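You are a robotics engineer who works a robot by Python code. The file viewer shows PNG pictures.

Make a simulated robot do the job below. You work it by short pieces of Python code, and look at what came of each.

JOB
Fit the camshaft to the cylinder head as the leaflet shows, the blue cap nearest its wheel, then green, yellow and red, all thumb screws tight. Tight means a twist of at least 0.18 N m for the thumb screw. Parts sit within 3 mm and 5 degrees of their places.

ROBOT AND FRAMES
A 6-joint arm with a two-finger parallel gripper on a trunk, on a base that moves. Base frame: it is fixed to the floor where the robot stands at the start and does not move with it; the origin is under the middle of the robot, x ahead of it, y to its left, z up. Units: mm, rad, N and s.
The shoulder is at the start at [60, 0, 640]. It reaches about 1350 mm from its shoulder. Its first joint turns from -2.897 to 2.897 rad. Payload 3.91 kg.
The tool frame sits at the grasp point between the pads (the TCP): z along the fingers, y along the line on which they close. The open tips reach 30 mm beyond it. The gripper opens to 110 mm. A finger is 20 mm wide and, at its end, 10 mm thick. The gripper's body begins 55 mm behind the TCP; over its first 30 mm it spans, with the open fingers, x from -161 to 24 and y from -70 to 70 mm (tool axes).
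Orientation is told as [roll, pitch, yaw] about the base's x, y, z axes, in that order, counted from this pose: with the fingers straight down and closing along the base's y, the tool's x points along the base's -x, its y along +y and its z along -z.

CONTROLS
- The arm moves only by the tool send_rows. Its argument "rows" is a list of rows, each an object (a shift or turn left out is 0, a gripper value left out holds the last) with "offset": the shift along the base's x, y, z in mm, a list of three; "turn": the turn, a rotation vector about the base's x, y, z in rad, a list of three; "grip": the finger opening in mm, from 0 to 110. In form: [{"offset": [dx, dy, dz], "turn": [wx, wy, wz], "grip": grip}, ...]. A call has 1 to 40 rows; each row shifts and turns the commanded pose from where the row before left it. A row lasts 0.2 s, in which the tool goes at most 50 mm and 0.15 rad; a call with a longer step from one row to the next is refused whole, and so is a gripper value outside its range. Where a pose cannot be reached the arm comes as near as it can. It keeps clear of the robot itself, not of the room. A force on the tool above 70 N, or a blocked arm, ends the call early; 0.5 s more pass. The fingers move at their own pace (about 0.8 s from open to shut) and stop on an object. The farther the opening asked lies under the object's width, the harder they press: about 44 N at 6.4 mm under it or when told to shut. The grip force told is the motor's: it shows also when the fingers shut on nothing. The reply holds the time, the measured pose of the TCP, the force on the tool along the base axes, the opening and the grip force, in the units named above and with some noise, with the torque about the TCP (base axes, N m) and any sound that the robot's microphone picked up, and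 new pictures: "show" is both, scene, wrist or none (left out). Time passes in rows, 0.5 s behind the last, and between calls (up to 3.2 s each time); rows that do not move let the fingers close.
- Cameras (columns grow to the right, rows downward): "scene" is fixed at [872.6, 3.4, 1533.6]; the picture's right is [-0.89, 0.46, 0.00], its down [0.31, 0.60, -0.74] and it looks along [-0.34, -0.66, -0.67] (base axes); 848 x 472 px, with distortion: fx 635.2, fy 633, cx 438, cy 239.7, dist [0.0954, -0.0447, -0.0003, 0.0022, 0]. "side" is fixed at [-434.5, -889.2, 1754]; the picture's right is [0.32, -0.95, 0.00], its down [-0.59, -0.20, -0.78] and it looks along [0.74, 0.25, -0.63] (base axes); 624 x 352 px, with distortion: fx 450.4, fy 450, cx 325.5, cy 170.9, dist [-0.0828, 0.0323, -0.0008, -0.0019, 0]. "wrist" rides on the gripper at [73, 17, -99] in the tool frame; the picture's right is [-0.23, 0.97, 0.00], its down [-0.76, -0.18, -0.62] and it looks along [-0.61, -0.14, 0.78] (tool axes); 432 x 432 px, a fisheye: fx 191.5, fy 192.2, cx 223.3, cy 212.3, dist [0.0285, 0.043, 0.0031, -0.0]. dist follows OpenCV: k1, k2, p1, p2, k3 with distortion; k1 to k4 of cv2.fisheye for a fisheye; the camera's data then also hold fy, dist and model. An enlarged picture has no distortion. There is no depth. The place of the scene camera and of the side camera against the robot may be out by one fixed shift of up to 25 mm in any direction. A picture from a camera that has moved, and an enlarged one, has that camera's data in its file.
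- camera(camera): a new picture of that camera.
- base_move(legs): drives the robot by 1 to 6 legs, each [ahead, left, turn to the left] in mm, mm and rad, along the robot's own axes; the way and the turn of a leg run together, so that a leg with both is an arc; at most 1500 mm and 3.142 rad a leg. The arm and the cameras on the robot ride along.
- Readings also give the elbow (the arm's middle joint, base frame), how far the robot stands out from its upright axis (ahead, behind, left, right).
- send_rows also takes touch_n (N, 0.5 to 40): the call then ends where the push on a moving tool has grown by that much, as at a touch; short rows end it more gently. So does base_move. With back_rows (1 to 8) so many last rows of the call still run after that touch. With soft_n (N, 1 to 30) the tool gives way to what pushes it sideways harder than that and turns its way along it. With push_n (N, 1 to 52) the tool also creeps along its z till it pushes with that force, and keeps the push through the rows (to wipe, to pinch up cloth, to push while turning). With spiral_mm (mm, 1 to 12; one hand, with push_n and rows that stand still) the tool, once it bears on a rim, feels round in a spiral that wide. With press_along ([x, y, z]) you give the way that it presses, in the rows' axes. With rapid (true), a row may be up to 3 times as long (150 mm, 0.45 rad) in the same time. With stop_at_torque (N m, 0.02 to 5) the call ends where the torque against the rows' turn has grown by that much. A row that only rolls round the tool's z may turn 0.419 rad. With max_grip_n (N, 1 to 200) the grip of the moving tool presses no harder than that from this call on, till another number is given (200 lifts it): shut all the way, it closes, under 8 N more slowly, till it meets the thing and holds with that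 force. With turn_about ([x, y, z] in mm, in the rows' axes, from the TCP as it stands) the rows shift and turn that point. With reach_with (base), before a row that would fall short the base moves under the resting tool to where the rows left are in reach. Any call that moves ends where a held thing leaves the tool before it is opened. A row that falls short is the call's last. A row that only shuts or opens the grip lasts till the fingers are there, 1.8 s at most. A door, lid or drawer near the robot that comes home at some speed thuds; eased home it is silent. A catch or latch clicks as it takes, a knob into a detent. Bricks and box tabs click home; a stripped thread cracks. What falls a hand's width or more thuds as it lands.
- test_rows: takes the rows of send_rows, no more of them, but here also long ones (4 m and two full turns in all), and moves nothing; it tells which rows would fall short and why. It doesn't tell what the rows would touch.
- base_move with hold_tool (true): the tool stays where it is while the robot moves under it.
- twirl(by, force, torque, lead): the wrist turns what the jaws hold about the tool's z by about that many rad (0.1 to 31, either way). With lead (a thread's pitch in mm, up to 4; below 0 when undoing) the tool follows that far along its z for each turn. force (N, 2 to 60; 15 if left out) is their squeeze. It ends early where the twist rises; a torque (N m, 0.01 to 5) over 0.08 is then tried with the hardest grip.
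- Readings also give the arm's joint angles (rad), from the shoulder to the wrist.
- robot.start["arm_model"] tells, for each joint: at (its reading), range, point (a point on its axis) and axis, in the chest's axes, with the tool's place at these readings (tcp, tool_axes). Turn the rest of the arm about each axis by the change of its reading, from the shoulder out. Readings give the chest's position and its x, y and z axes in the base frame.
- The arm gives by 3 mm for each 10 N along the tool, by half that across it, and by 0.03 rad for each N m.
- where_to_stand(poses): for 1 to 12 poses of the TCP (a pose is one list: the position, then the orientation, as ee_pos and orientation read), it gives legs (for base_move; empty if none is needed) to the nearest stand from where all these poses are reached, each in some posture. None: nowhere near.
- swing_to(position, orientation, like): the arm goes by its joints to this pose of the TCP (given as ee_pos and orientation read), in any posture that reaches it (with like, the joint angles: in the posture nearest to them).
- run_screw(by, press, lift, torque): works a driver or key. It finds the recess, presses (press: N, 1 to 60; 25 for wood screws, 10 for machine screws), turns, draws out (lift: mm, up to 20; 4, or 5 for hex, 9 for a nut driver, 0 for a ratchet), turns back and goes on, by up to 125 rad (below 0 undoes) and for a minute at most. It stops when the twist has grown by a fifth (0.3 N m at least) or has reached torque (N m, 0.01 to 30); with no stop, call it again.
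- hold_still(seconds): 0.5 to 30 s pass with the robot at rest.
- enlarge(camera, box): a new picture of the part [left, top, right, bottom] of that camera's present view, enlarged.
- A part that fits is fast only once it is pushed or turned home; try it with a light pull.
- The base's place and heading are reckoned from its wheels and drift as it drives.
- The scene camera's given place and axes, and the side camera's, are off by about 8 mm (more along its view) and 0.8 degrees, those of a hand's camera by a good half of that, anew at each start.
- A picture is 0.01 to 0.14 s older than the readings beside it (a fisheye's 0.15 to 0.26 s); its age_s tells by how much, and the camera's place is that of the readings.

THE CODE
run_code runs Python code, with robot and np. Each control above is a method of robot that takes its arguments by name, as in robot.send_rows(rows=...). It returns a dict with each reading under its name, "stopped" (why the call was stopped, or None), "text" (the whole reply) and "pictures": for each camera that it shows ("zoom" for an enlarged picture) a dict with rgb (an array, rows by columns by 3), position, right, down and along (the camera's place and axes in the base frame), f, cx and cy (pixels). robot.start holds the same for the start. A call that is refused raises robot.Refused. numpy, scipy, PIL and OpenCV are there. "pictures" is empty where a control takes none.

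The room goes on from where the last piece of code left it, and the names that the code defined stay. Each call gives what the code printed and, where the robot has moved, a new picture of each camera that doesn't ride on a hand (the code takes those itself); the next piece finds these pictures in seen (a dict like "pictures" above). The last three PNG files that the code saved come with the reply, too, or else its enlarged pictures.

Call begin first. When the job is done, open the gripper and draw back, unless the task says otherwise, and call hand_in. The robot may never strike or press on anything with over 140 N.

Request:
begin()

```text
The code runs in /workdir/runs/start0.
clock: 0.0
ee_pos: [34.4, -592.8, 1095.6]
orientation: [-0.001, 0.001, 0.003]
wrist_force: [-0.1, 0.4, 0.8]
moment: [0.02, 0.01, 0.01]
grip_width: 110.0
grasp_force: 0.0
joint angles: [1.62, -0.003, 0.0, 1.536, 0.002, 1.607, -1.62]
elbow: [56.1, -43.7, 1233.2]
robot x, y, heading: [-0.8, 1.6, 0.004]
stands out: [305.0, 305.0, 305.0, 663.0]
chest position: [61.0, -1.9, 641.2]
chest axes: [[1.0, 0.0001, -0.0021], [-0.0001, 1.0, 0.0035], [0.0021, -0.0035, 1.0]]
at 0 s; pictures: scene, side
```

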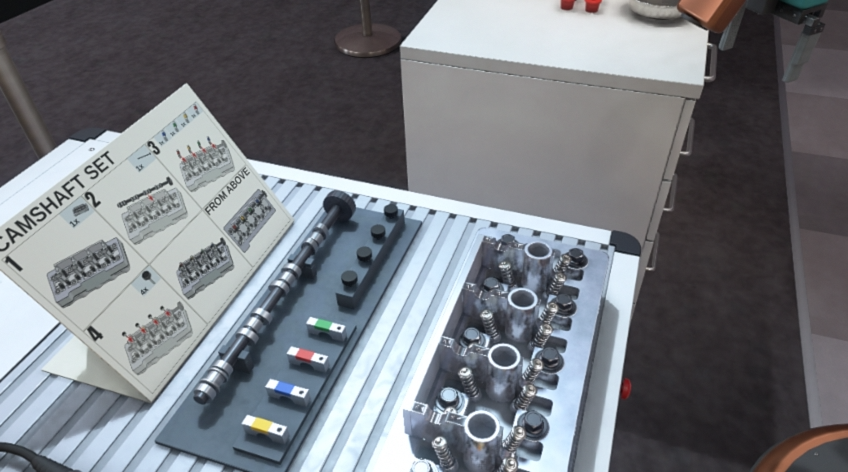

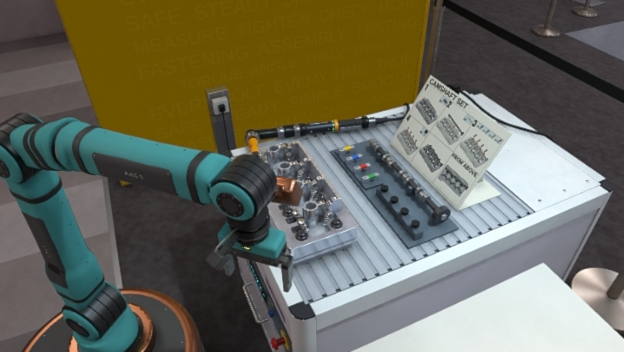

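```python
print(robot.start.keys())
print(robot.start['arm_model'])
for k,v in robot.start['pictures'].items():
    print(k,{a:b for a,b in v.items() if a!='rgb'})
r=robot.enlarge(camera='scene',box=[0,80,300,400])
print(r['text'])
r=robot.enlarge(camera='scene',box=[140,180,440,472])
r=robot.enlarge(camera='scene',box=[390,210,650,472])
```

```text
dict_keys(['stopped', 'text', 'clock', 'ee_pos', 'orientation', 'wrist_force', 'moment', 'grip_width', 'grasp_force', 'joint angles', 'elbow', 'robot x, y, heading', 'stands out', 'chest position', 'chest axes', 'pictures', 'arm_model'])
{'at': [1.61897, -0.00401, 0.0, 1.53519, 0.00209, 1.60692, -1.61984], 'range': [[-2.86234, 2.86234], [-1.46608, 2.05949], [0.0, 0.0], [0.03491, 2.56563], [-2.86234, 2.86234], [-2.00713, 2.00713], [-3.00197, 3.00197]], 'point': [[-1.0, 1.7, -151.3], [-1.3, 2.2, -1.3], [-1.7, 3.6, 176.6], [-4.7, -39.5, 591.9], [-13.1, -212.2, 645.6], [-31.1, -583.6, 661.6], [-30.8, -584.0, 591.6]], 'axis': [[0.0021, -0.0035, -1.0], [0.9988, -0.0482, 0.0023], [0.0, 0.0, 0.0], [0.9988, -0.0482, 0.0023], [-0.0483, -0.9979, 0.043], [0.9988, -0.0481, 0.0044], [0.0041, -0.0071, -1.0]], 'slides': [False, False, False, False, False, False, False], 'tcp': [-30.3, -585.0, 456.6], 'tool_axes': [[-1.0, -0.0009, -0.0041], [-0.0009, 1.0, -0.0071], [0.0041, -0.0071, -1.0]]}
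scene {'position': array([ 872.6,    3.4, 1533.6]), 'right': array([-0.8877,  0.4604,  0.    ]), 'down': array([ 0.3093,  0.5964, -0.7407]), 'along': array([-0.3411, -0.6575, -0.6718]), 'f': 635.2, 'cx': 438.0, 'cy': 239.7, 'fy': 633.0, 'dist': array([ 0.0954, -0.0447, -0.0003,  0.0022,  0.    ]), 'model': 'radial', 'age_s': 0.104}
wrist {'position': array([ -39.6, -575.6, 1192.1]), 'right': array([ 2.253e-01,  9.743e-01, -7.000e-04]), 'down': array([ 0.7629, -0.176 ,  0.6222]), 'along': array([ 0.6062, -0.1408, -0.7828]), 'f': 191.5, 'cx': 223.3, 'cy': 212.3, 'fy': 192.2, 'dist': array([ 0.0285,  0.043 ,  0.0031, -0.    ]), 'model': 'fisheye', 'age_s': 0.205}
side {'position': array([-434.5, -889.2, 1754. ]), 'right': array([ 0.3162, -0.9487,  0.    ]), 'down': array([-0.5947, -0.1982, -0.7791]), 'along': array([ 0.7392,  0.2463, -0.6269]), 'f': 450.4, 'cx': 325.5, 'cy': 170.9, 'fy': 450.0, 'dist': array([-0.0828,  0.0323, -0.0008, -0.0019,  0.    ]), 'model': 'radial', 'age_s': 0.102}
1.49 times; it has an f, cx and cy of its own
at 0 s; pictures: 002_zoom.png, 003_zoom.png, 004_zoom.png
```

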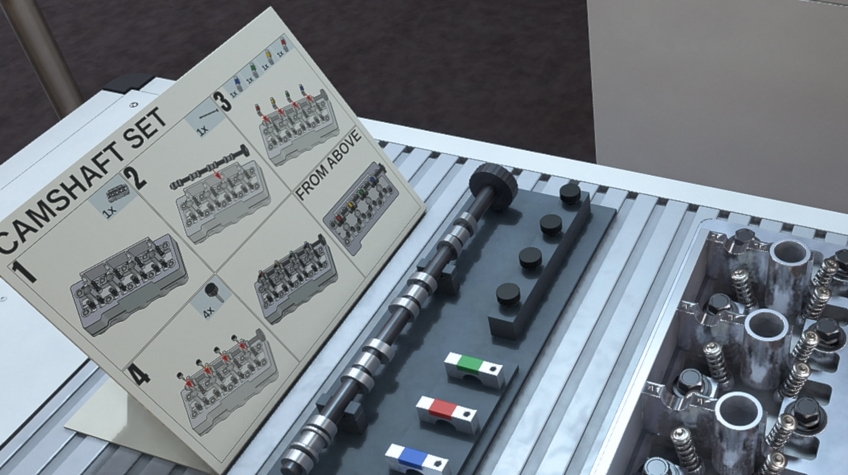

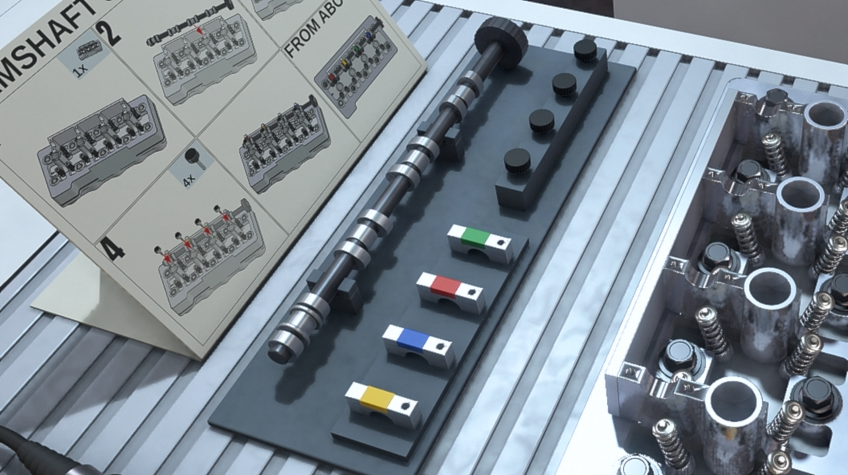

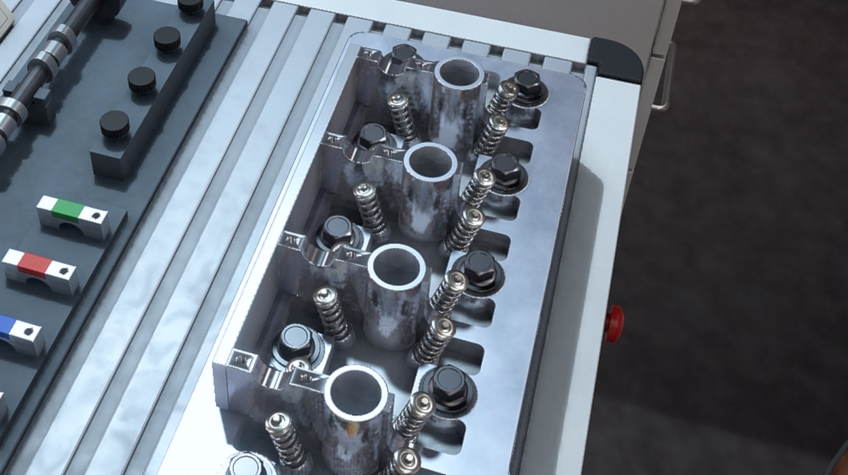

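```python
r=robot.enlarge(camera='scene',box=[160,100,260,200])
r=robot.enlarge(camera='scene',box=[160,180,290,300])
r=robot.enlarge(camera='scene',box=[100,260,210,380])
```

```text
at 0 s; pictures: 005_zoom.png, 006_zoom.png, 007_zoom.png
```

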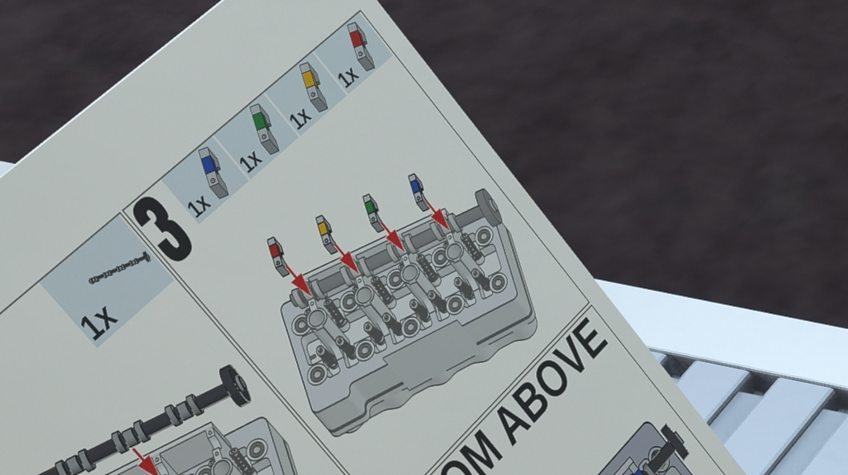

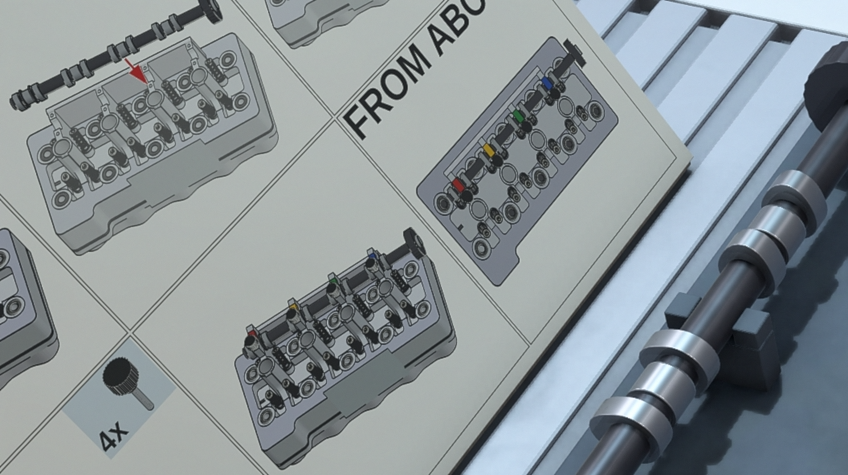

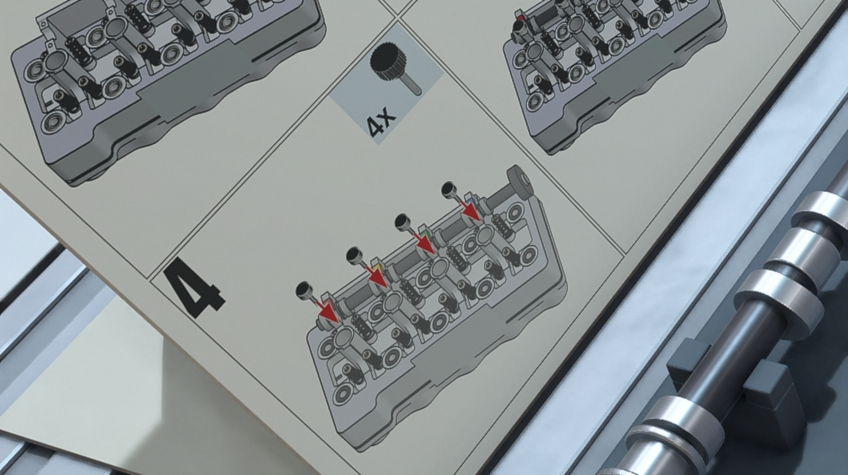

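```python
import cv2, numpy as np
from PIL import Image
from scipy.spatial.transform import Rotation as Rot
np.set_printoptions(precision=2,suppress=True,linewidth=160)
def save(p,name,scale=1):
    im=Image.fromarray(p['rgb'] if isinstance(p,dict) else p)
    if scale!=1: im=im.resize((int(im.width*scale),int(im.height*scale)),Image.LANCZOS)
    im.save(name)
def Kd(p):
    K=np.array([[p['f'],0,p['cx']],[0,p.get('fy',p['f']),p['cy']],[0,0,1.]])
    return K,p.get('dist',None),p.get('model',None)
def Rc(p): return np.array([p['right'],p['down'],p['along']],float)
def ray(p,u,v):
    K,d,m=Kd(p)
    pt=np.array([[[u,v]]],float)
    if m=='fisheye': n=cv2.fisheye.undistortPoints(pt,K,np.array(d,float))[0,0]
    elif d is not None: n=cv2.undistortPoints(pt,K,np.array(d,float))[0,0]
    else: n=np.array([(u-K[0,2])/K[0,0],(v-K[1,2])/K[1,1]])
    w=Rc(p).T@np.array([n[0],n[1],1.]); return np.array(p['position'],float),w/np.linalg.norm(w)
def proj(p,X):
    K,d,m=Kd(p)
    X=np.atleast_2d(np.array(X,float))
    c=(X-p['position'])@Rc(p).T
    if m=='fisheye': uv=cv2.fisheye.projectPoints(c.reshape(-1,1,3),np.zeros(3),np.zeros(3),K,np.array(d,float))[0][:,0]
    else: uv=cv2.projectPoints(c.reshape(-1,1,3),np.zeros(3),np.zeros(3),K,np.zeros(5) if d is None else np.array(d,float))[0][:,0]
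    return uv
def onz(p,u,v,z):
    o,w=ray(p,u,v); return o+w*(z-o[2])/w[2]
def tri(obs):
    A=np.zeros((3,3));b=np.zeros(3);rs=[]
    for p,u,v in obs:
        o,w=ray(p,u,v);M=np.eye(3)-np.outer(w,w);A+=M;b+=M@o;rs.append((o,M))
    X=np.linalg.solve(A,b)
    return X,np.array([np.linalg.norm(M@(X-o)) for o,M in rs])
S0=robot.start['pictures']
save(S0['wrist'],'w0.png',2)
r1=robot.enlarge(camera='side',box=[220,120,380,280]);zs1=r1['pictures']['zoom'];save(zs1,'zs1.png')
r2=robot.enlarge(camera='side',box=[320,130,470,260]);zs2=r2['pictures']['zoom'];save(zs2,'zs2.png')
print({a:b for a,b in zs2.items() if a!='rgb'},zs2['rgb'].shape)
```

```text
{'position': array([-434.5, -889.2, 1754. ]), 'right': array([ 0.32, -0.95,  0.  ]), 'down': array([-0.59, -0.2 , -0.78]), 'along': array([ 0.74,  0.25, -0.63]), 'f': 1197.4, 'cx': 124.4, 'cy': 109.7, 'age_s': 0.102} (350, 624, 3)
at 0 s; pictures: w0.png, zs1.png, zs2.png
```

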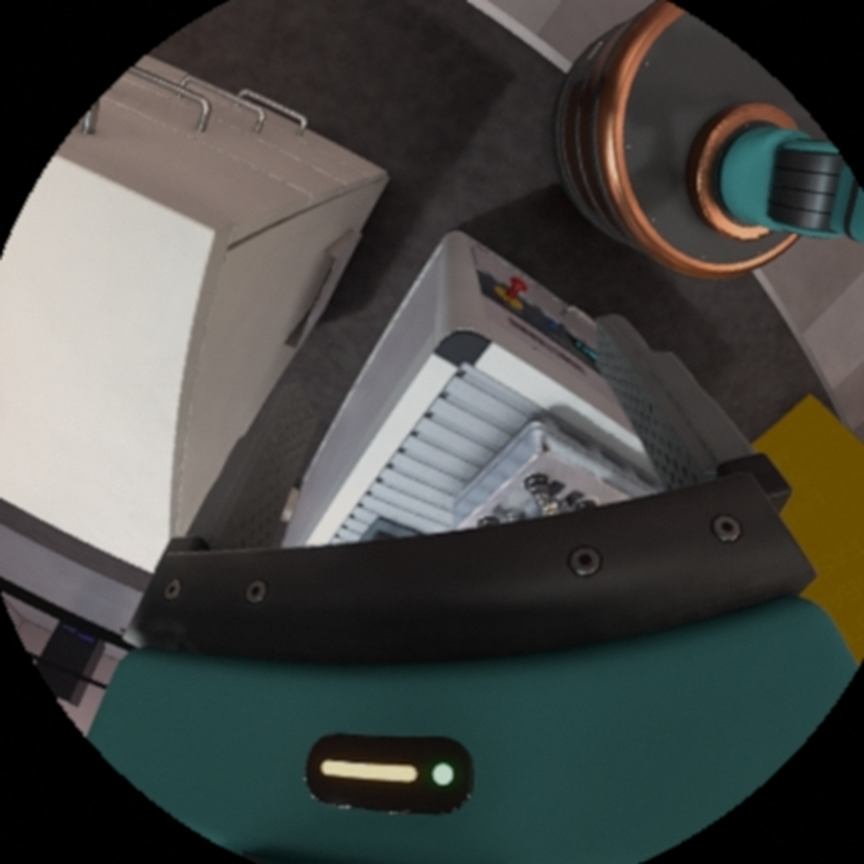

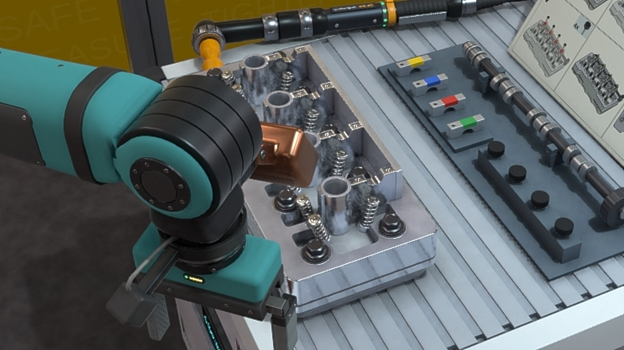

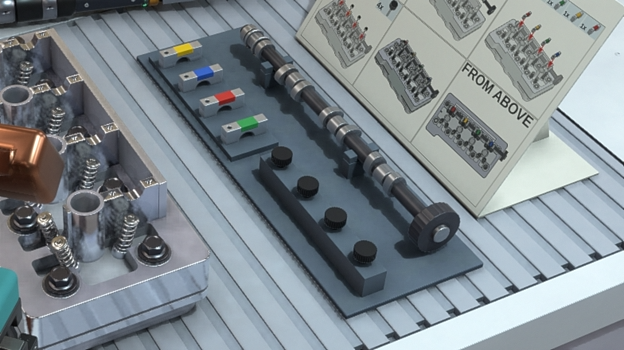

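```python
zc1=robot.enlarge(camera='scene',box=[140,180,440,472])['pictures']['zoom']
zc2=robot.enlarge(camera='scene',box=[390,210,650,472])['pictures']['zoom']
pts={'yel':((376,396),(182,49)),'blu':((412,338),(203,72)),'red':((445,286),(225,97)),'grn':((474,237),(247,123)),
's1':((517,158),(282,154)),'s2':((542,119),(308,184)),'s3':((564,82),(336,215)),'s4':((585,47),(365,249)),
'trayc1':((209,424),(243,24)),'trayc2':((635,66),(346,316))}
for k,(a,b) in pts.items():
    print(k,*tri([(zc1,*a),(zs2,*b)]))
print('tube1',*tri([(zc2,459,72),(zs2,84,203)]))
print('tube3',*tri([(zc2,396,266),(zs1,279,99)]))
print('tube4',*tri([(zc2,356,391),(zs1,255,62)]))
save(robot.enlarge(camera='side',box=[190,160,330,310])['pictures']['zoom'],'a.png')
save(robot.enlarge(camera='scene',box=[660,0,848,110])['pictures']['zoom'],'b.png')
```

```text
yel [ 869.57 -532.94  771.3 ] [7.18 7.18]
blu [ 825.97 -574.84  771.96] [7.75 7.75]
red [ 782.35 -616.65  771.39] [8.27 8.27]
grn [ 738.75 -657.94  772.27] [7.43 7.43]
s1 [ 669.2  -717.64  793.12] [7.38 7.38]
s2 [ 625.27 -758.68  793.44] [7.51 7.51]
s3 [ 582.14 -800.16  794.78] [7.32 7.32]
s4 [ 537.85 -841.47  796.14] [6.48 6.48]
trayc1 [1001.19 -591.18  740.57] [5.33 5.33]
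trayc2 [ 478.5  -836.72  747.99] [6.13 6.13]
tube1 [ 422.68 -551.65  883.96] [7.26 7.26]
tube3 [ 572.67 -410.13  881.28] [8.92 8.92]
tube4 [ 647.07 -339.23  879.61] [9.55 9.55]
at 0 s; pictures: a.png, b.png
```

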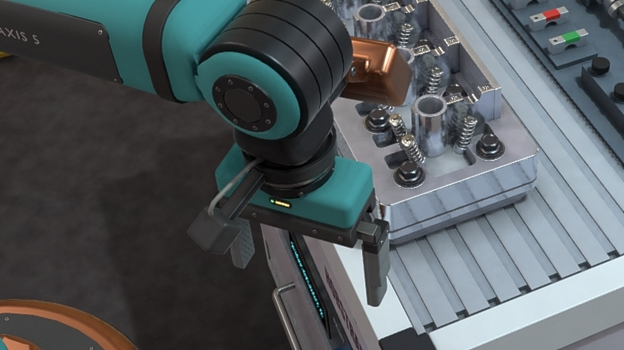

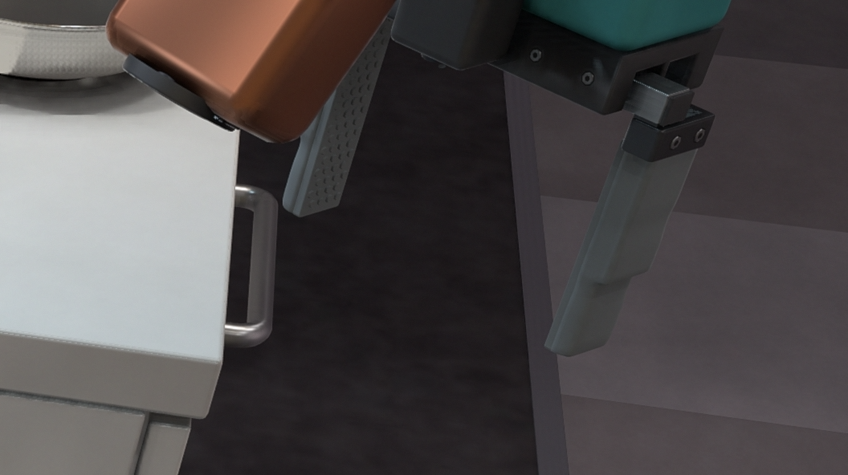

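```python
sc=S0['scene'];sd=S0['side']
print('leaf top R',*tri([(sc,187,83),(sd,512,133)]))
print('leaf bot R',*tri([(sc,294,221),(sd,459,210)]))
print('leaf bot L',*tri([(sc,151,402),(sd,391,144)]))
print('wheel',*tri([(zc1,501,42),(zs2,434,229)]))
print('shaft end',*tri([(zc1,279,352),(zs2,246,30)]))
R0=np.array([[-1,0,0],[0,1,0],[0,0,-1.]])  # columns: tool axes
def Rtool(o): return Rot.from_euler('xyz',o).as_matrix()@R0
last=robot.start
def st(r=None):
    r=r or last
    return dict(p=np.array(r['ee_pos']),o=np.array(r['orientation']),F=np.array(r['wrist_force']),M=np.array(r['moment']),g=r['grip_width'],gf=r['grasp_force'])
def rep(r=None,tag=''):
    r=r or last
    print(tag,'p',np.array(r['ee_pos']),'o',r['orientation'],'F',r['wrist_force'],'M',r['moment'],'g',r['grip_width'],r['grasp_force'],'stop',r['stopped'],'t',r['clock'])
def mkrows(dp,dw,step=40,ang=0.12,grip=None,n=None):
    n=n or int(max(1,np.ceil(np.linalg.norm(dp)/step),np.ceil(np.linalg.norm(dw)/ang)))
    rows=[{'offset':[float(x) for x in np.array(dp)/n],'turn':[float(x) for x in np.array(dw)/n]} for _ in range(n)]
    if grip is not None: rows[0]['grip']=float(grip)
    return rows
def send(rows,**kw):
    global last
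    last=robot.send_rows(rows=rows,**kw); return last
def delta(p,o):
    dp=np.array(p,float)-np.array(last['ee_pos'])
    dw=(Rot.from_euler('xyz',o)*Rot.from_euler('xyz',last['orientation']).inv()).as_rotvec() if o is not None else np.zeros(3)
    return dp,dw
def goto(p,o=None,step=40,ang=0.12,grip=None,**kw):
    dp,dw=delta(p,o)
    rows=mkrows(dp,dw,step,ang,grip)
    for i in range(0,len(rows),40):
        r=send(rows[i:i+40],**kw)
        if r['stopped']: print('STOPPED',r['stopped']);break
    return r
dp,dw=delta([520,-520,1080],[0,0,0.76])
print(robot.test_rows(rows=mkrows(dp,dw))['text'])
```

```text
leaf top R [  797.21 -1069.2   1001.42] [4.64 4.64]
leaf bot R [ 693.59 -962.59  739.41] [10.51 10.51]
leaf bot L [1000.45 -673.14  730.73] [9.51 9.51]
wheel [ 612.12 -911.52  780.07] [5.56 5.56]
shaft end [ 931.53 -608.66  778.27] [7.58 7.58]
every row is in reach
at 0 s; pictures: scene, side
```

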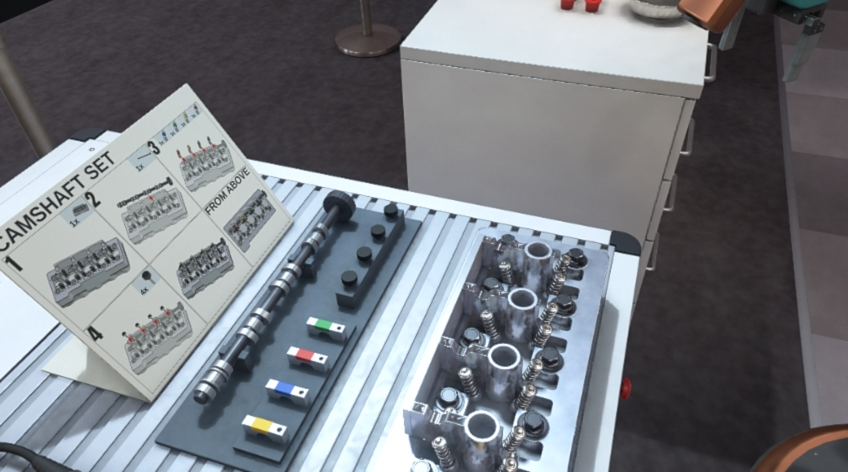

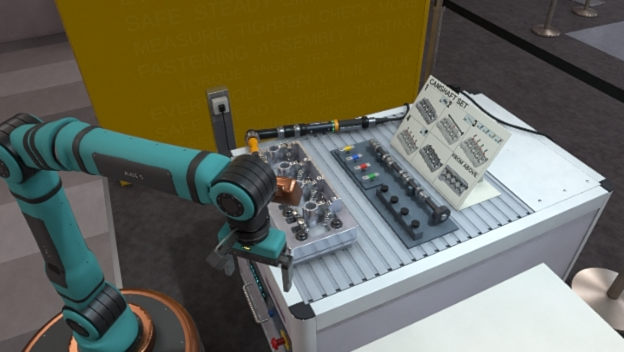

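```python
r=goto([520,-520,1080],[0,0,0.76]);rep();print(r['text'])
def wcam():
    return robot.camera(camera='wrist')['pictures']['wrist']
w=wcam();save(w,'w.png',2)
print({a:b for a,b in w.items() if a!='rgb'})
```

```text
p [ 519.8 -519.3 1077.7] o [0.005, 0.002, 0.759] F [0.0, -0.2, 0.7] M [-0.05, 0.0, 0.02] g 110.0 0.0 stop None t 4.0
clock: 4.0
ee_pos: [519.8, -519.3, 1077.7]
orientation: [0.005, 0.002, 0.759]
wrist_force: [0.0, -0.2, 0.7]
moment: [-0.05, 0.0, 0.02]
grip_width: 110.0
grasp_force: 0.0
joint angles: [0.846, 0.164, 0.0, 1.367, -0.002, 1.609, -1.606]
elbow: [154.2, -105.9, 1215.7]
joints allow a turn about the tool's z of: [4.538, -1.396]
robot x, y, heading: [-0.7, 1.5, 0.004]
stands out: [664.0, 305.0, 305.0, 579.0]
chest position: [62.0, -3.2, 641.4]
chest axes: [[1.0, 0.0002, -0.0034], [-0.0001, 1.0, 0.0042], [0.0034, -0.0042, 1.0]]
{'position': array([ 453.6, -556.4, 1175.9]), 'right': array([-0.51,  0.86,  0.  ]), 'down': array([0.68, 0.39, 0.62]), 'along': array([ 0.53,  0.32, -0.78]), 'f': 191.5, 'cx': 223.3, 'cy': 212.3, 'fy': 192.2, 'dist': array([ 0.03,  0.04,  0.  , -0.  ]), 'model': 'fisheye', 'age_s': 0.215}
at 4 s; pictures: scene, side, w.png
```

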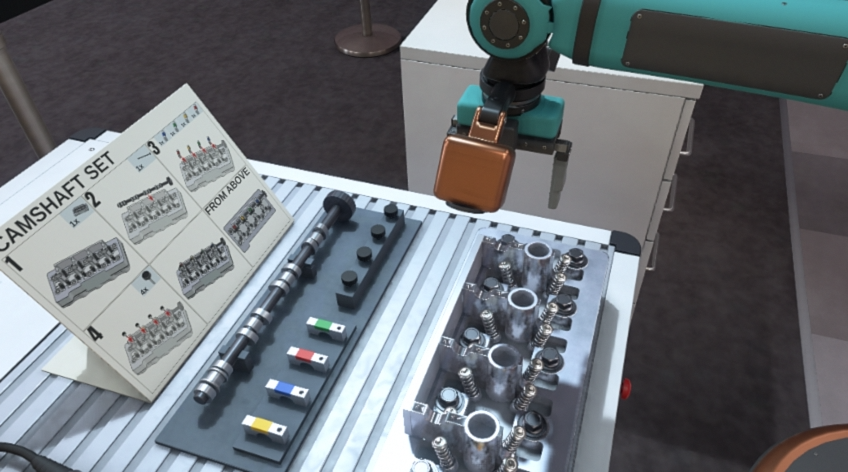

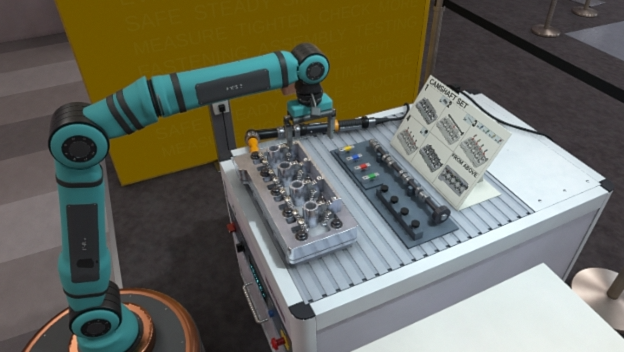

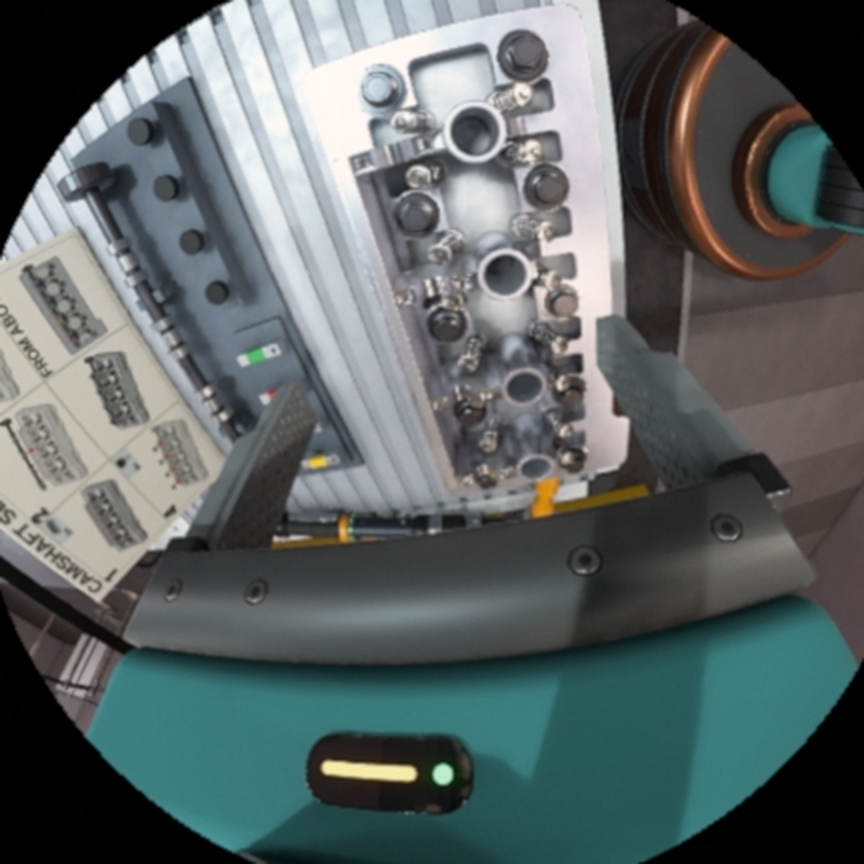

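```python
np.set_printoptions(precision=3,suppress=True,linewidth=160)
def zoom(cam,box):
    r=robot.enlarge(camera=cam,box=[int(round(b)) for b in box]); p=r['pictures']['zoom']; 
    p['ee']=np.array(last['ee_pos']);p['eo']=np.array(last['orientation']); p['cam']=cam
    return p
z=zoom('wrist',[160,30,280,150]);save(z,'a.png',2);print({a:b for a,b in z.items() if a!='rgb'},z['rgb'].shape)
z=zoom('wrist',[0,110,80,190]);save(z,'b.png',2);print({a:b for a,b in z.items() if a!='rgb'},z['rgb'].shape)
r=robot.camera(camera='wrist');print(r.keys(),r['text'])
```

```text
{'position': array([ 453.6, -556.4, 1175.9]), 'right': array([-0.505,  0.863,  0.004]), 'down': array([0.677, 0.394, 0.621]), 'along': array([ 0.535,  0.316, -0.784]), 'f': 443.6, 'cx': 226.9, 'cy': 580.3, 'age_s': 0.215, 'ee': array([ 519.8, -519.3, 1077.7]), 'eo': array([0.005, 0.002, 0.759]), 'cam': 'wrist'} (432, 432, 3)
{'position': array([ 453.6, -556.4, 1175.9]), 'right': array([-0.505,  0.863,  0.004]), 'down': array([0.677, 0.394, 0.621]), 'along': array([ 0.535,  0.316, -0.784]), 'f': 215.4, 'cx': 461.8, 'cy': 461.8, 'age_s': 0.215, 'ee': array([ 519.8, -519.3, 1077.7]), 'eo': array([0.005, 0.002, 0.759]), 'cam': 'wrist'} (432, 432, 3)
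dict_keys(['stopped', 'text', 'taken', 'pictures']) taken
at 4 s; pictures: a.png, b.png
```

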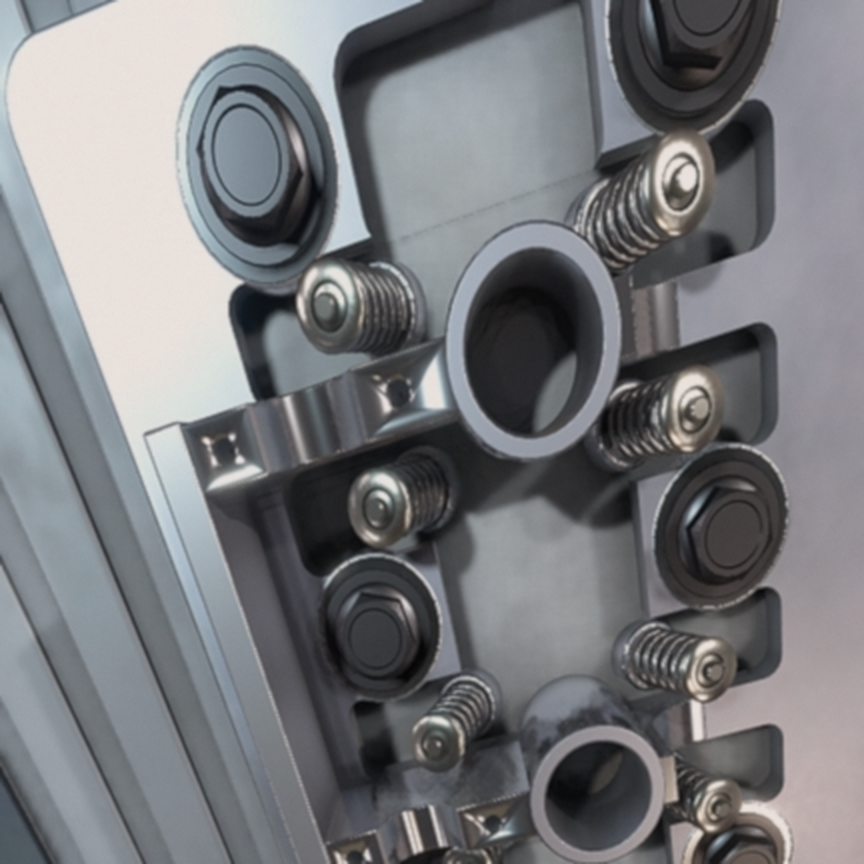

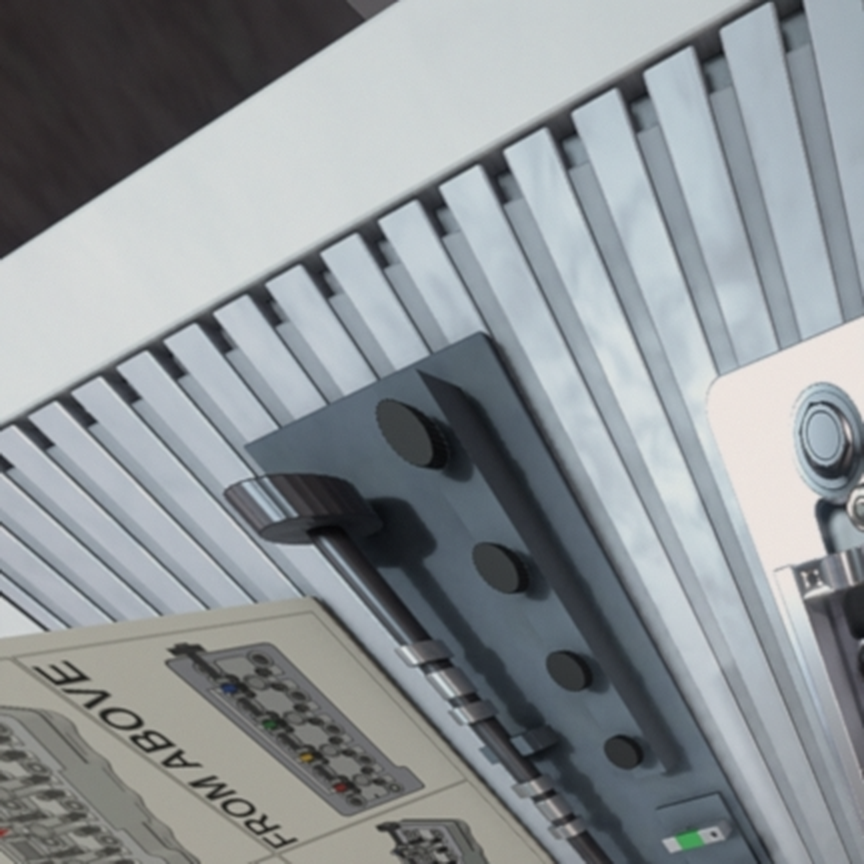

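```python
from PIL import ImageDraw
TH=0.76
RT=np.array([[np.cos(TH),-np.sin(TH),0],[np.sin(TH),np.cos(TH),0],[0,0,1]])
def W(u,v,z): return RT@np.array([u,v,z],float)
def T(p): return RT.T@np.array(p,float)
def still(n=1):
    global last
    last=robot.hold_still(seconds=0.5*n); return last
def zoom_at(X,half,cam='wrist',ref=None):
    ref=ref or (robot.camera(camera=cam)['pictures'][cam])
    uv=proj(ref,X)[0]; d=np.linalg.norm(np.array(X)-ref['position'])
    h=max(half/d*ref['f'],6)
    H,Wd=ref['rgb'].shape[:2]
    box=[max(0,uv[0]-h),max(0,uv[1]-h),min(Wd,uv[0]+h),min(H,uv[1]+h)]
    return zoom(cam,box)
def ortho(p,cu,cv,z,half,res=None,N=800,grid=10,marks=None):
    # picture: right = +u, up = +v
    s=2*half/N
    uu,vv=np.meshgrid(cu+(np.arange(N)-N/2+.5)*s,cv-(np.arange(N)-N/2+.5)*s)
    X=np.stack([uu,vv,np.full_like(uu,z)],-1).reshape(-1,3)@RT.T
    if p.get('model') is None:
        c=(X-p['position'])@Rc(p).T
        uv=np.stack([p['f']*c[:,0]/c[:,2]+p['cx'],p.get('fy',p['f'])*c[:,1]/c[:,2]+p['cy']],-1)
    else: uv=proj(p,X)
    uv=uv.reshape(N,N,2).astype(np.float32)
    im=Image.fromarray(cv2.remap(p['rgb'],uv[...,0],uv[...,1],cv2.INTER_CUBIC))
    d=ImageDraw.Draw(im)
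    if grid:
        for g in np.arange(np.ceil((cu-half)/grid)*grid,cu+half,grid):
            x=(g-cu)/s+N/2-.5; d.line([x,0,x,8],fill=(255,255,0)); d.text((x+2,8),'%g'%g,fill=(255,255,0))
        for g in np.arange(np.ceil((cv-half)/grid)*grid,cv+half,grid):
            y=-(g-cv)/s+N/2-.5; d.line([0,y,8,y],fill=(255,255,0)); d.text((10,y-5),'%g'%g,fill=(255,255,0))
    for m in marks or []:
        x=(m[0]-cu)/s+N/2-.5;y=-(m[1]-cv)/s+N/2-.5
        if len(m)>2: d.ellipse([x-m[2]/s,y-m[2]/s,x+m[2]/s,y+m[2]/s],outline=(255,0,0))
        d.line([x-5,y,x+5,y],fill=(255,0,0));d.line([x,y-5,x,y+5],fill=(255,0,0))
    return np.array(im)
for n,p in [('t1',[422.7,-551.7,882]),('t3',[572.7,-410,881]),('t4',[647,-339,880]),('yel',[869.6,-533,771]),('grn',[738.7,-658,772]),('s1',[669,-717.6,793]),('wheel',[612,-911.5,780]),('end',[931.5,-608.7,778]),('leafb',[693.6,-962.6,739]),('leaft',[797,-1069,1001])]: print(n,T(p))
save(ortho(w,50,-760,880,220,grid=20),'a.png')
```

```text
t1 [ -73.69  -691.099  882.   ]
t3 [ 132.656 -691.728  881.   ]
t4 [ 235.425 -691.452  880.   ]
yel [ 263.122 -985.424  771.   ]
grn [  82.126 -985.848  772.   ]
s1 [  -9.455 -981.031  793.   ]
wheel [ -184.352 -1082.308   780.   ]
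end [  255.838 -1082.938   778.   ]
leafb [ -160.41  -1175.563   739.   ]
leaft [ -158.763 -1323.92   1001.   ]
at 4 s; pictures: a.png
```

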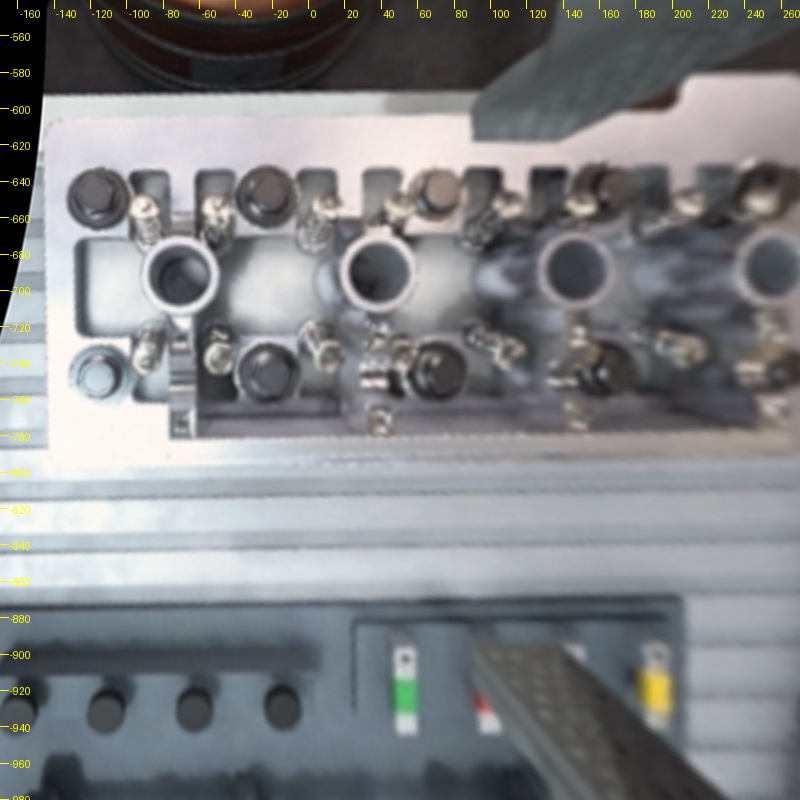

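```python
import pickle
views=[]
tubes0=[(-72,-691),(32,-691),(136,-691),(240,-691)]
def collect(tag,targets):
    still()
    ref=wcam(); ref['ee']=np.array(last['ee_pos']);ref['eo']=np.array(last['orientation']);ref['cam']='wrist'
    out={'ref':ref,'tag':tag}
    for k,(X,half) in targets.items():
        uv=proj(ref,X)[0]
        c=(X-ref['position'])@Rc(ref).T
        ang=np.degrees(np.arccos(c[2]/np.linalg.norm(c)))
        if ang<52 and uv[1]<262 and uv[1]>8: out[k]=zoom_at(X,half,ref=ref)
    views.append(out); print(tag,[k for k in out if k not in('ref','tag')],last['ee_pos'],last['orientation'])
    return out
tg={}
for i,(u,v) in enumerate(tubes0):
    tg['t%d'%i]=(W(u,v,890),34); tg['b%d'%i]=(W(u,-746,885),42)
poses=[(-20,-730,990,0,0,0.76),(85,-730,990,0,0,0.76),(190,-730,990,0,0,0.76),(280,-730,990,0,0,0.76),
(190,-740,1000,0,0,-0.81),(70,-740,1000,0,0,-0.81),(-40,-740,1000,0,0,-0.81)]
for P in poses:
    goto(W(*P[:3]),P[3:]); collect(str(P),tg)
```

```text
(-20, -730, 990, 0, 0, 0.76) ['t0', 'b0', 't1', 'b1', 't2', 'b2'] [487.5, -541.8, 990.6] [-0.002, 0.0, 0.76]
(85, -730, 990, 0, 0, 0.76) ['t1', 'b1', 't2', 'b2', 't3', 'b3'] [564.1, -472.3, 990.0] [-0.001, 0.0, 0.76]
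(190, -730, 990, 0, 0, 0.76) ['t2', 'b2', 't3', 'b3'] [642.2, -397.1, 988.5] [0.001, -0.002, 0.758]
(280, -730, 990, 0, 0, 0.76) ['t3', 'b3'] [705.7, -337.0, 991.3] [0.001, -0.002, 0.758]
(190, -740, 1000, 0, 0, -0.81) ['t0', 'b0', 't1', 'b1', 't2', 'b2', 't3', 'b3'] [644.0, -405.9, 999.2] [0.003, -0.001, -0.809]
(70, -740, 1000, 0, 0, -0.81) ['t0', 'b0', 't1', 'b1', 't2', 'b2', 'b3'] [561.9, -486.3, 1001.3] [-0.007, 0.003, -0.807]
(-40, -740, 1000, 0, 0, -0.81) ['t0', 'b0', 't1', 'b1', 'b2'] [482.7, -565.2, 998.6] [0.001, -0.001, -0.808]
at 18 s; pictures: scene, side, 078_zoom.png, 079_zoom.png, 080_zoom.png
```

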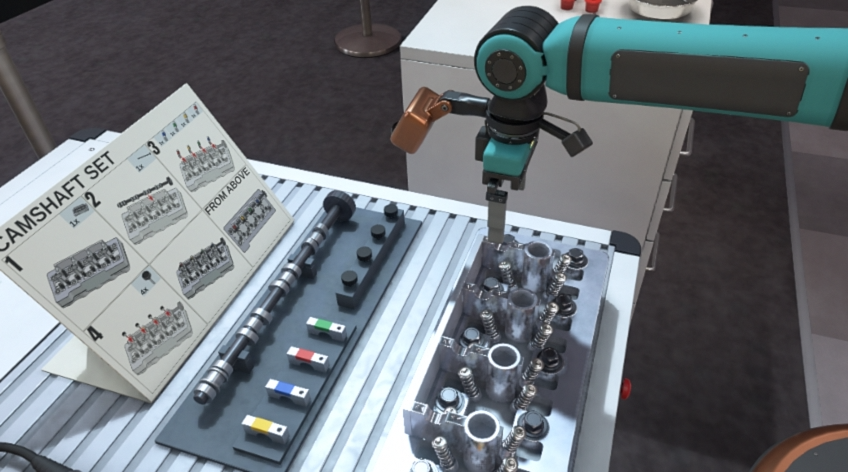

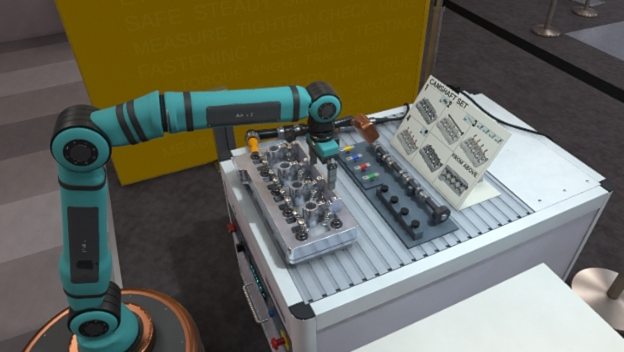

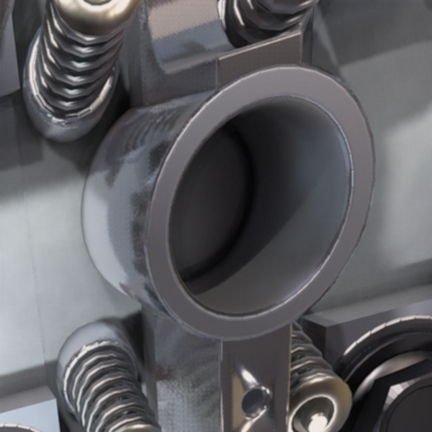

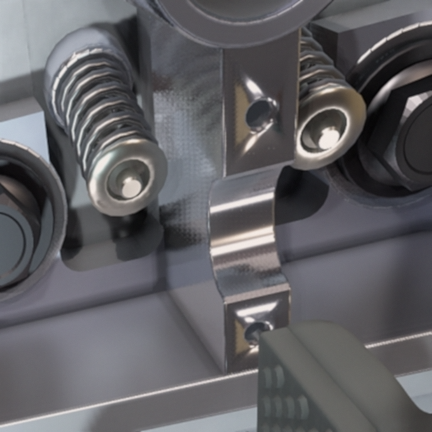

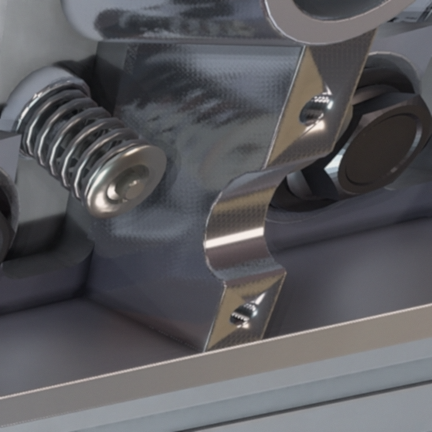

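```python
poses=[(-20,-730,1000,0,0,-2.38),(90,-730,1000,0,0,-2.38),(200,-730,1000,0,0,-2.38)]
for P in poses:
    goto(W(*P[:3]),P[3:]); collect(str(P),tg)
def ori(yaw,tilt_u=0,tilt_v=0):
    # yaw about z, then tilt about table u / v axes
    return (Rot.from_rotvec(W(tilt_u,tilt_v,0))*Rot.from_euler('z',yaw)).as_euler('xyz')
for P,o in [((130,-730,1020),ori(-0.81,0.45,0)),((90,-730,1020),ori(0.76,0,0.45)),((60,-730,1020),ori(0.76,0.4,0.1))]:
    goto(W(*P),o); collect(str(P),tg)
goto(W(60,-730,1020),[0,0,0.76])
ims=[ortho(v['t1'],32,-691,890,35,N=300) for v in views if 't1' in v]
while len(ims)%4: ims.append(ims[0]*0)
save(np.vstack([np.hstack(ims[i:i+4]) for i in range(0,len(ims),4)]),'a.png')
```

```text
(-20, -730, 1000, 0, 0, -2.38) ['t0', 'b0', 't1', 'b1'] [486.8, -541.3, 1001.7] [0.001, -0.002, -2.385]
(90, -730, 1000, 0, 0, -2.38) ['t0', 'b0', 't1', 'b1', 't2', 'b2'] [568.7, -470.1, 1000.7] [-0.002, 0.001, -2.374]
(200, -730, 1000, 0, 0, -2.38) ['t1', 'b1', 't2', 'b2', 't3', 'b3'] [648.1, -389.0, 1000.1] [0.003, 0.001, -2.384]
(130, -730, 1020) ['t0', 'b0', 't1', 'b1', 't2', 'b2', 't3', 'b3'] [597.9, -440.9, 1019.5] [-0.002, 0.451, -0.808]
(90, -730, 1020) ['t0', 'b0', 't1', 'b1', 't2', 'b2'] [566.7, -467.2, 1018.9] [0.003, 0.451, 0.763]
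(60, -730, 1020) ['t0', 'b0', 't1', 'b1', 't2', 'b2', 't3'] [548.6, -486.9, 1021.3] [0.402, 0.097, 0.775]
at 37 s; pictures: scene, side, a.png
```

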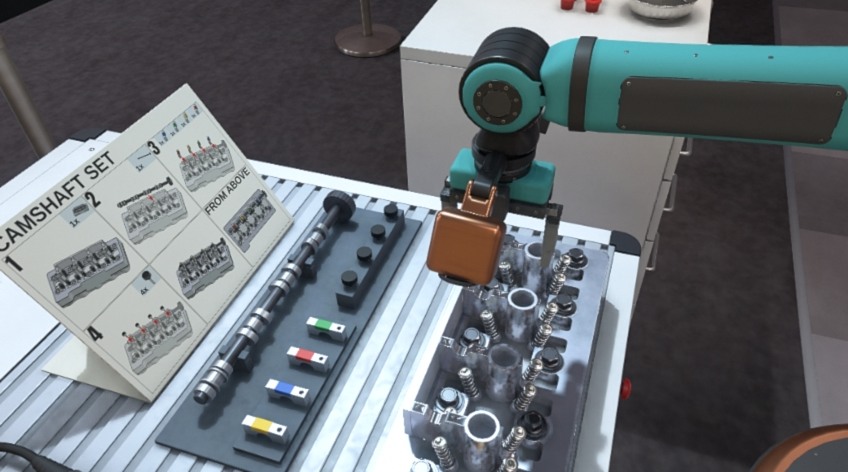

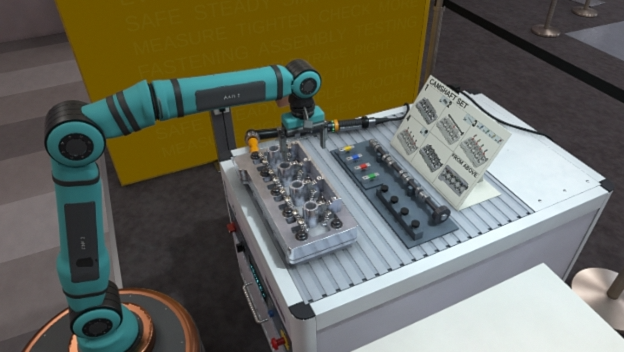

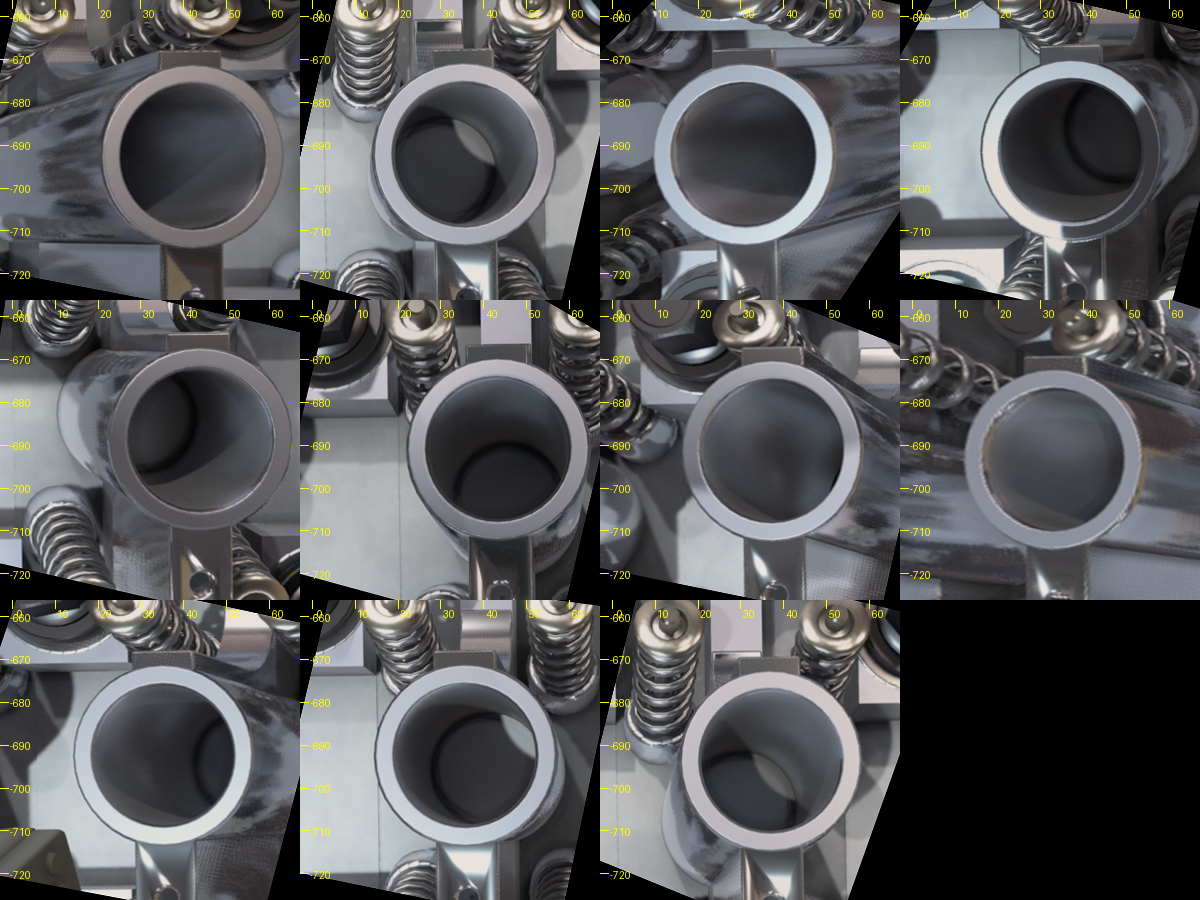

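```python
from scipy.optimize import least_squares, minimize
from scipy.ndimage import map_coordinates, gaussian_filter
def fit_ring(p,cu,cv,z,half=40,N=400,r1=17.0,ratio=20.7/17.0,search=16):
    im=ortho(p,cu,cv,z,half,N=N,grid=0).astype(np.float32).mean(2)
    valid=cv2.erode((im>0).astype(np.uint8),np.ones((9,9),np.uint8))
    s=2*half/N
    g=gaussian_filter(np.log(im+20),1.2)
    gy,gx=np.gradient(g); gx*=valid;gy*=valid
    th=np.linspace(0,2*np.pi,120,endpoint=False);c,sn=np.cos(th),np.sin(th)
    def score(x,y,r):
        tot=0
        for rr in ([r,r*ratio] if ratio else [r]):
            X=x[...,None]+rr*c;Y=y[...,None]+rr*sn
            a=map_coordinates(gx,[Y,X],order=1)*c+map_coordinates(gy,[Y,X],order=1)*sn
            tot=tot+np.sqrt(np.abs(a)+1e-4).mean(-1)
        return tot
    xs=np.arange(N/2-search/s,N/2+search/s,2.);X,Y=np.meshgrid(xs,xs)
    best=max(((score(X,Y,r/s),r) for r in r1*np.array([.97,.985,1,1.015,1.03])),key=lambda t:t[0].max())
    i=np.unravel_index(best[0].argmax(),X.shape)
    o=minimize(lambda q:-score(np.array([q[0]]),np.array([q[1]]),q[2])[0],[X[i],Y[i],best[1]/s],method='Nelder-Mead',options=dict(initial_simplex=np.array([X[i],Y[i],best[1]/s])+np.vstack([np.zeros(3),np.eye(3)]),xatol=.02))
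    x,y,r=o.x
    return cu+(x-N/2+.5)*s,cv-(y-N/2+.5)*s,r*s,-o.fun
obs=[]
for vi,v in enumerate(views):
    for i in range(4):
        k='t%d'%i
        if k in v:
            u_,v_,r_,sc_=fit_ring(v[k],*tubes0[i],890)
            obs.append((vi,i,u_,v_,r_,sc_)); print(vi,i,'%.2f %.2f %.2f %.3f'%(u_,v_,r_,sc_))
```

```text
0 0 -67.23 -694.01 17.30 0.766
0 1 41.85 -692.40 17.18 0.682
0 2 150.43 -690.94 17.18 0.478
1 1 35.39 -691.98 17.16 0.782
1 2 143.19 -690.25 17.04 0.739
1 3 250.10 -688.65 16.91 0.440
2 2 137.12 -692.23 17.25 0.771
2 3 245.81 -690.60 17.18 0.726
3 3 239.64 -691.16 17.14 0.688
4 0 -77.13 -693.71 17.07 0.576
4 1 30.45 -692.08 17.05 0.822
4 2 138.27 -690.46 17.03 0.850
4 3 246.77 -689.00 17.17 0.486
5 0 -70.51 -692.70 16.97 0.796
5 1 36.82 -691.03 16.87 0.745
5 2 144.84 -689.64 17.24 0.476
6 0 -65.16 -690.32 17.23 0.667
6 1 43.77 -688.26 17.14 0.524
7 0 -64.80 -692.50 17.04 0.809
7 1 43.22 -690.68 17.09 0.823
8 0 -69.70 -693.05 16.86 0.584
8 1 37.05 -691.11 16.98 0.782
8 2 144.48 -689.28 17.11 0.740
9 1 32.81 -693.17 16.88 0.623
9 2 139.18 -691.40 16.97 0.609
9 3 246.53 -689.65 17.10 0.663
10 0 -71.14 -693.60 16.79 0.694
10 1 35.06 -692.20 16.88 0.818
10 2 141.43 -690.59 17.13 0.599
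10 3 249.77 -689.21 17.05 0.694
11 0 -72.45 -693.45 17.12 0.796
11 1 35.60 -692.20 17.04 0.827
11 2 142.95 -690.99 16.96 0.717
12 0 -70.64 -695.14 16.99 0.853
12 1 36.85 -693.50 17.02 0.807
12 2 143.75 -691.89 16.92 0.809
12 3 250.44 -690.34 16.78 0.475
at 37 s; pictures: none, as the robot has not moved
```

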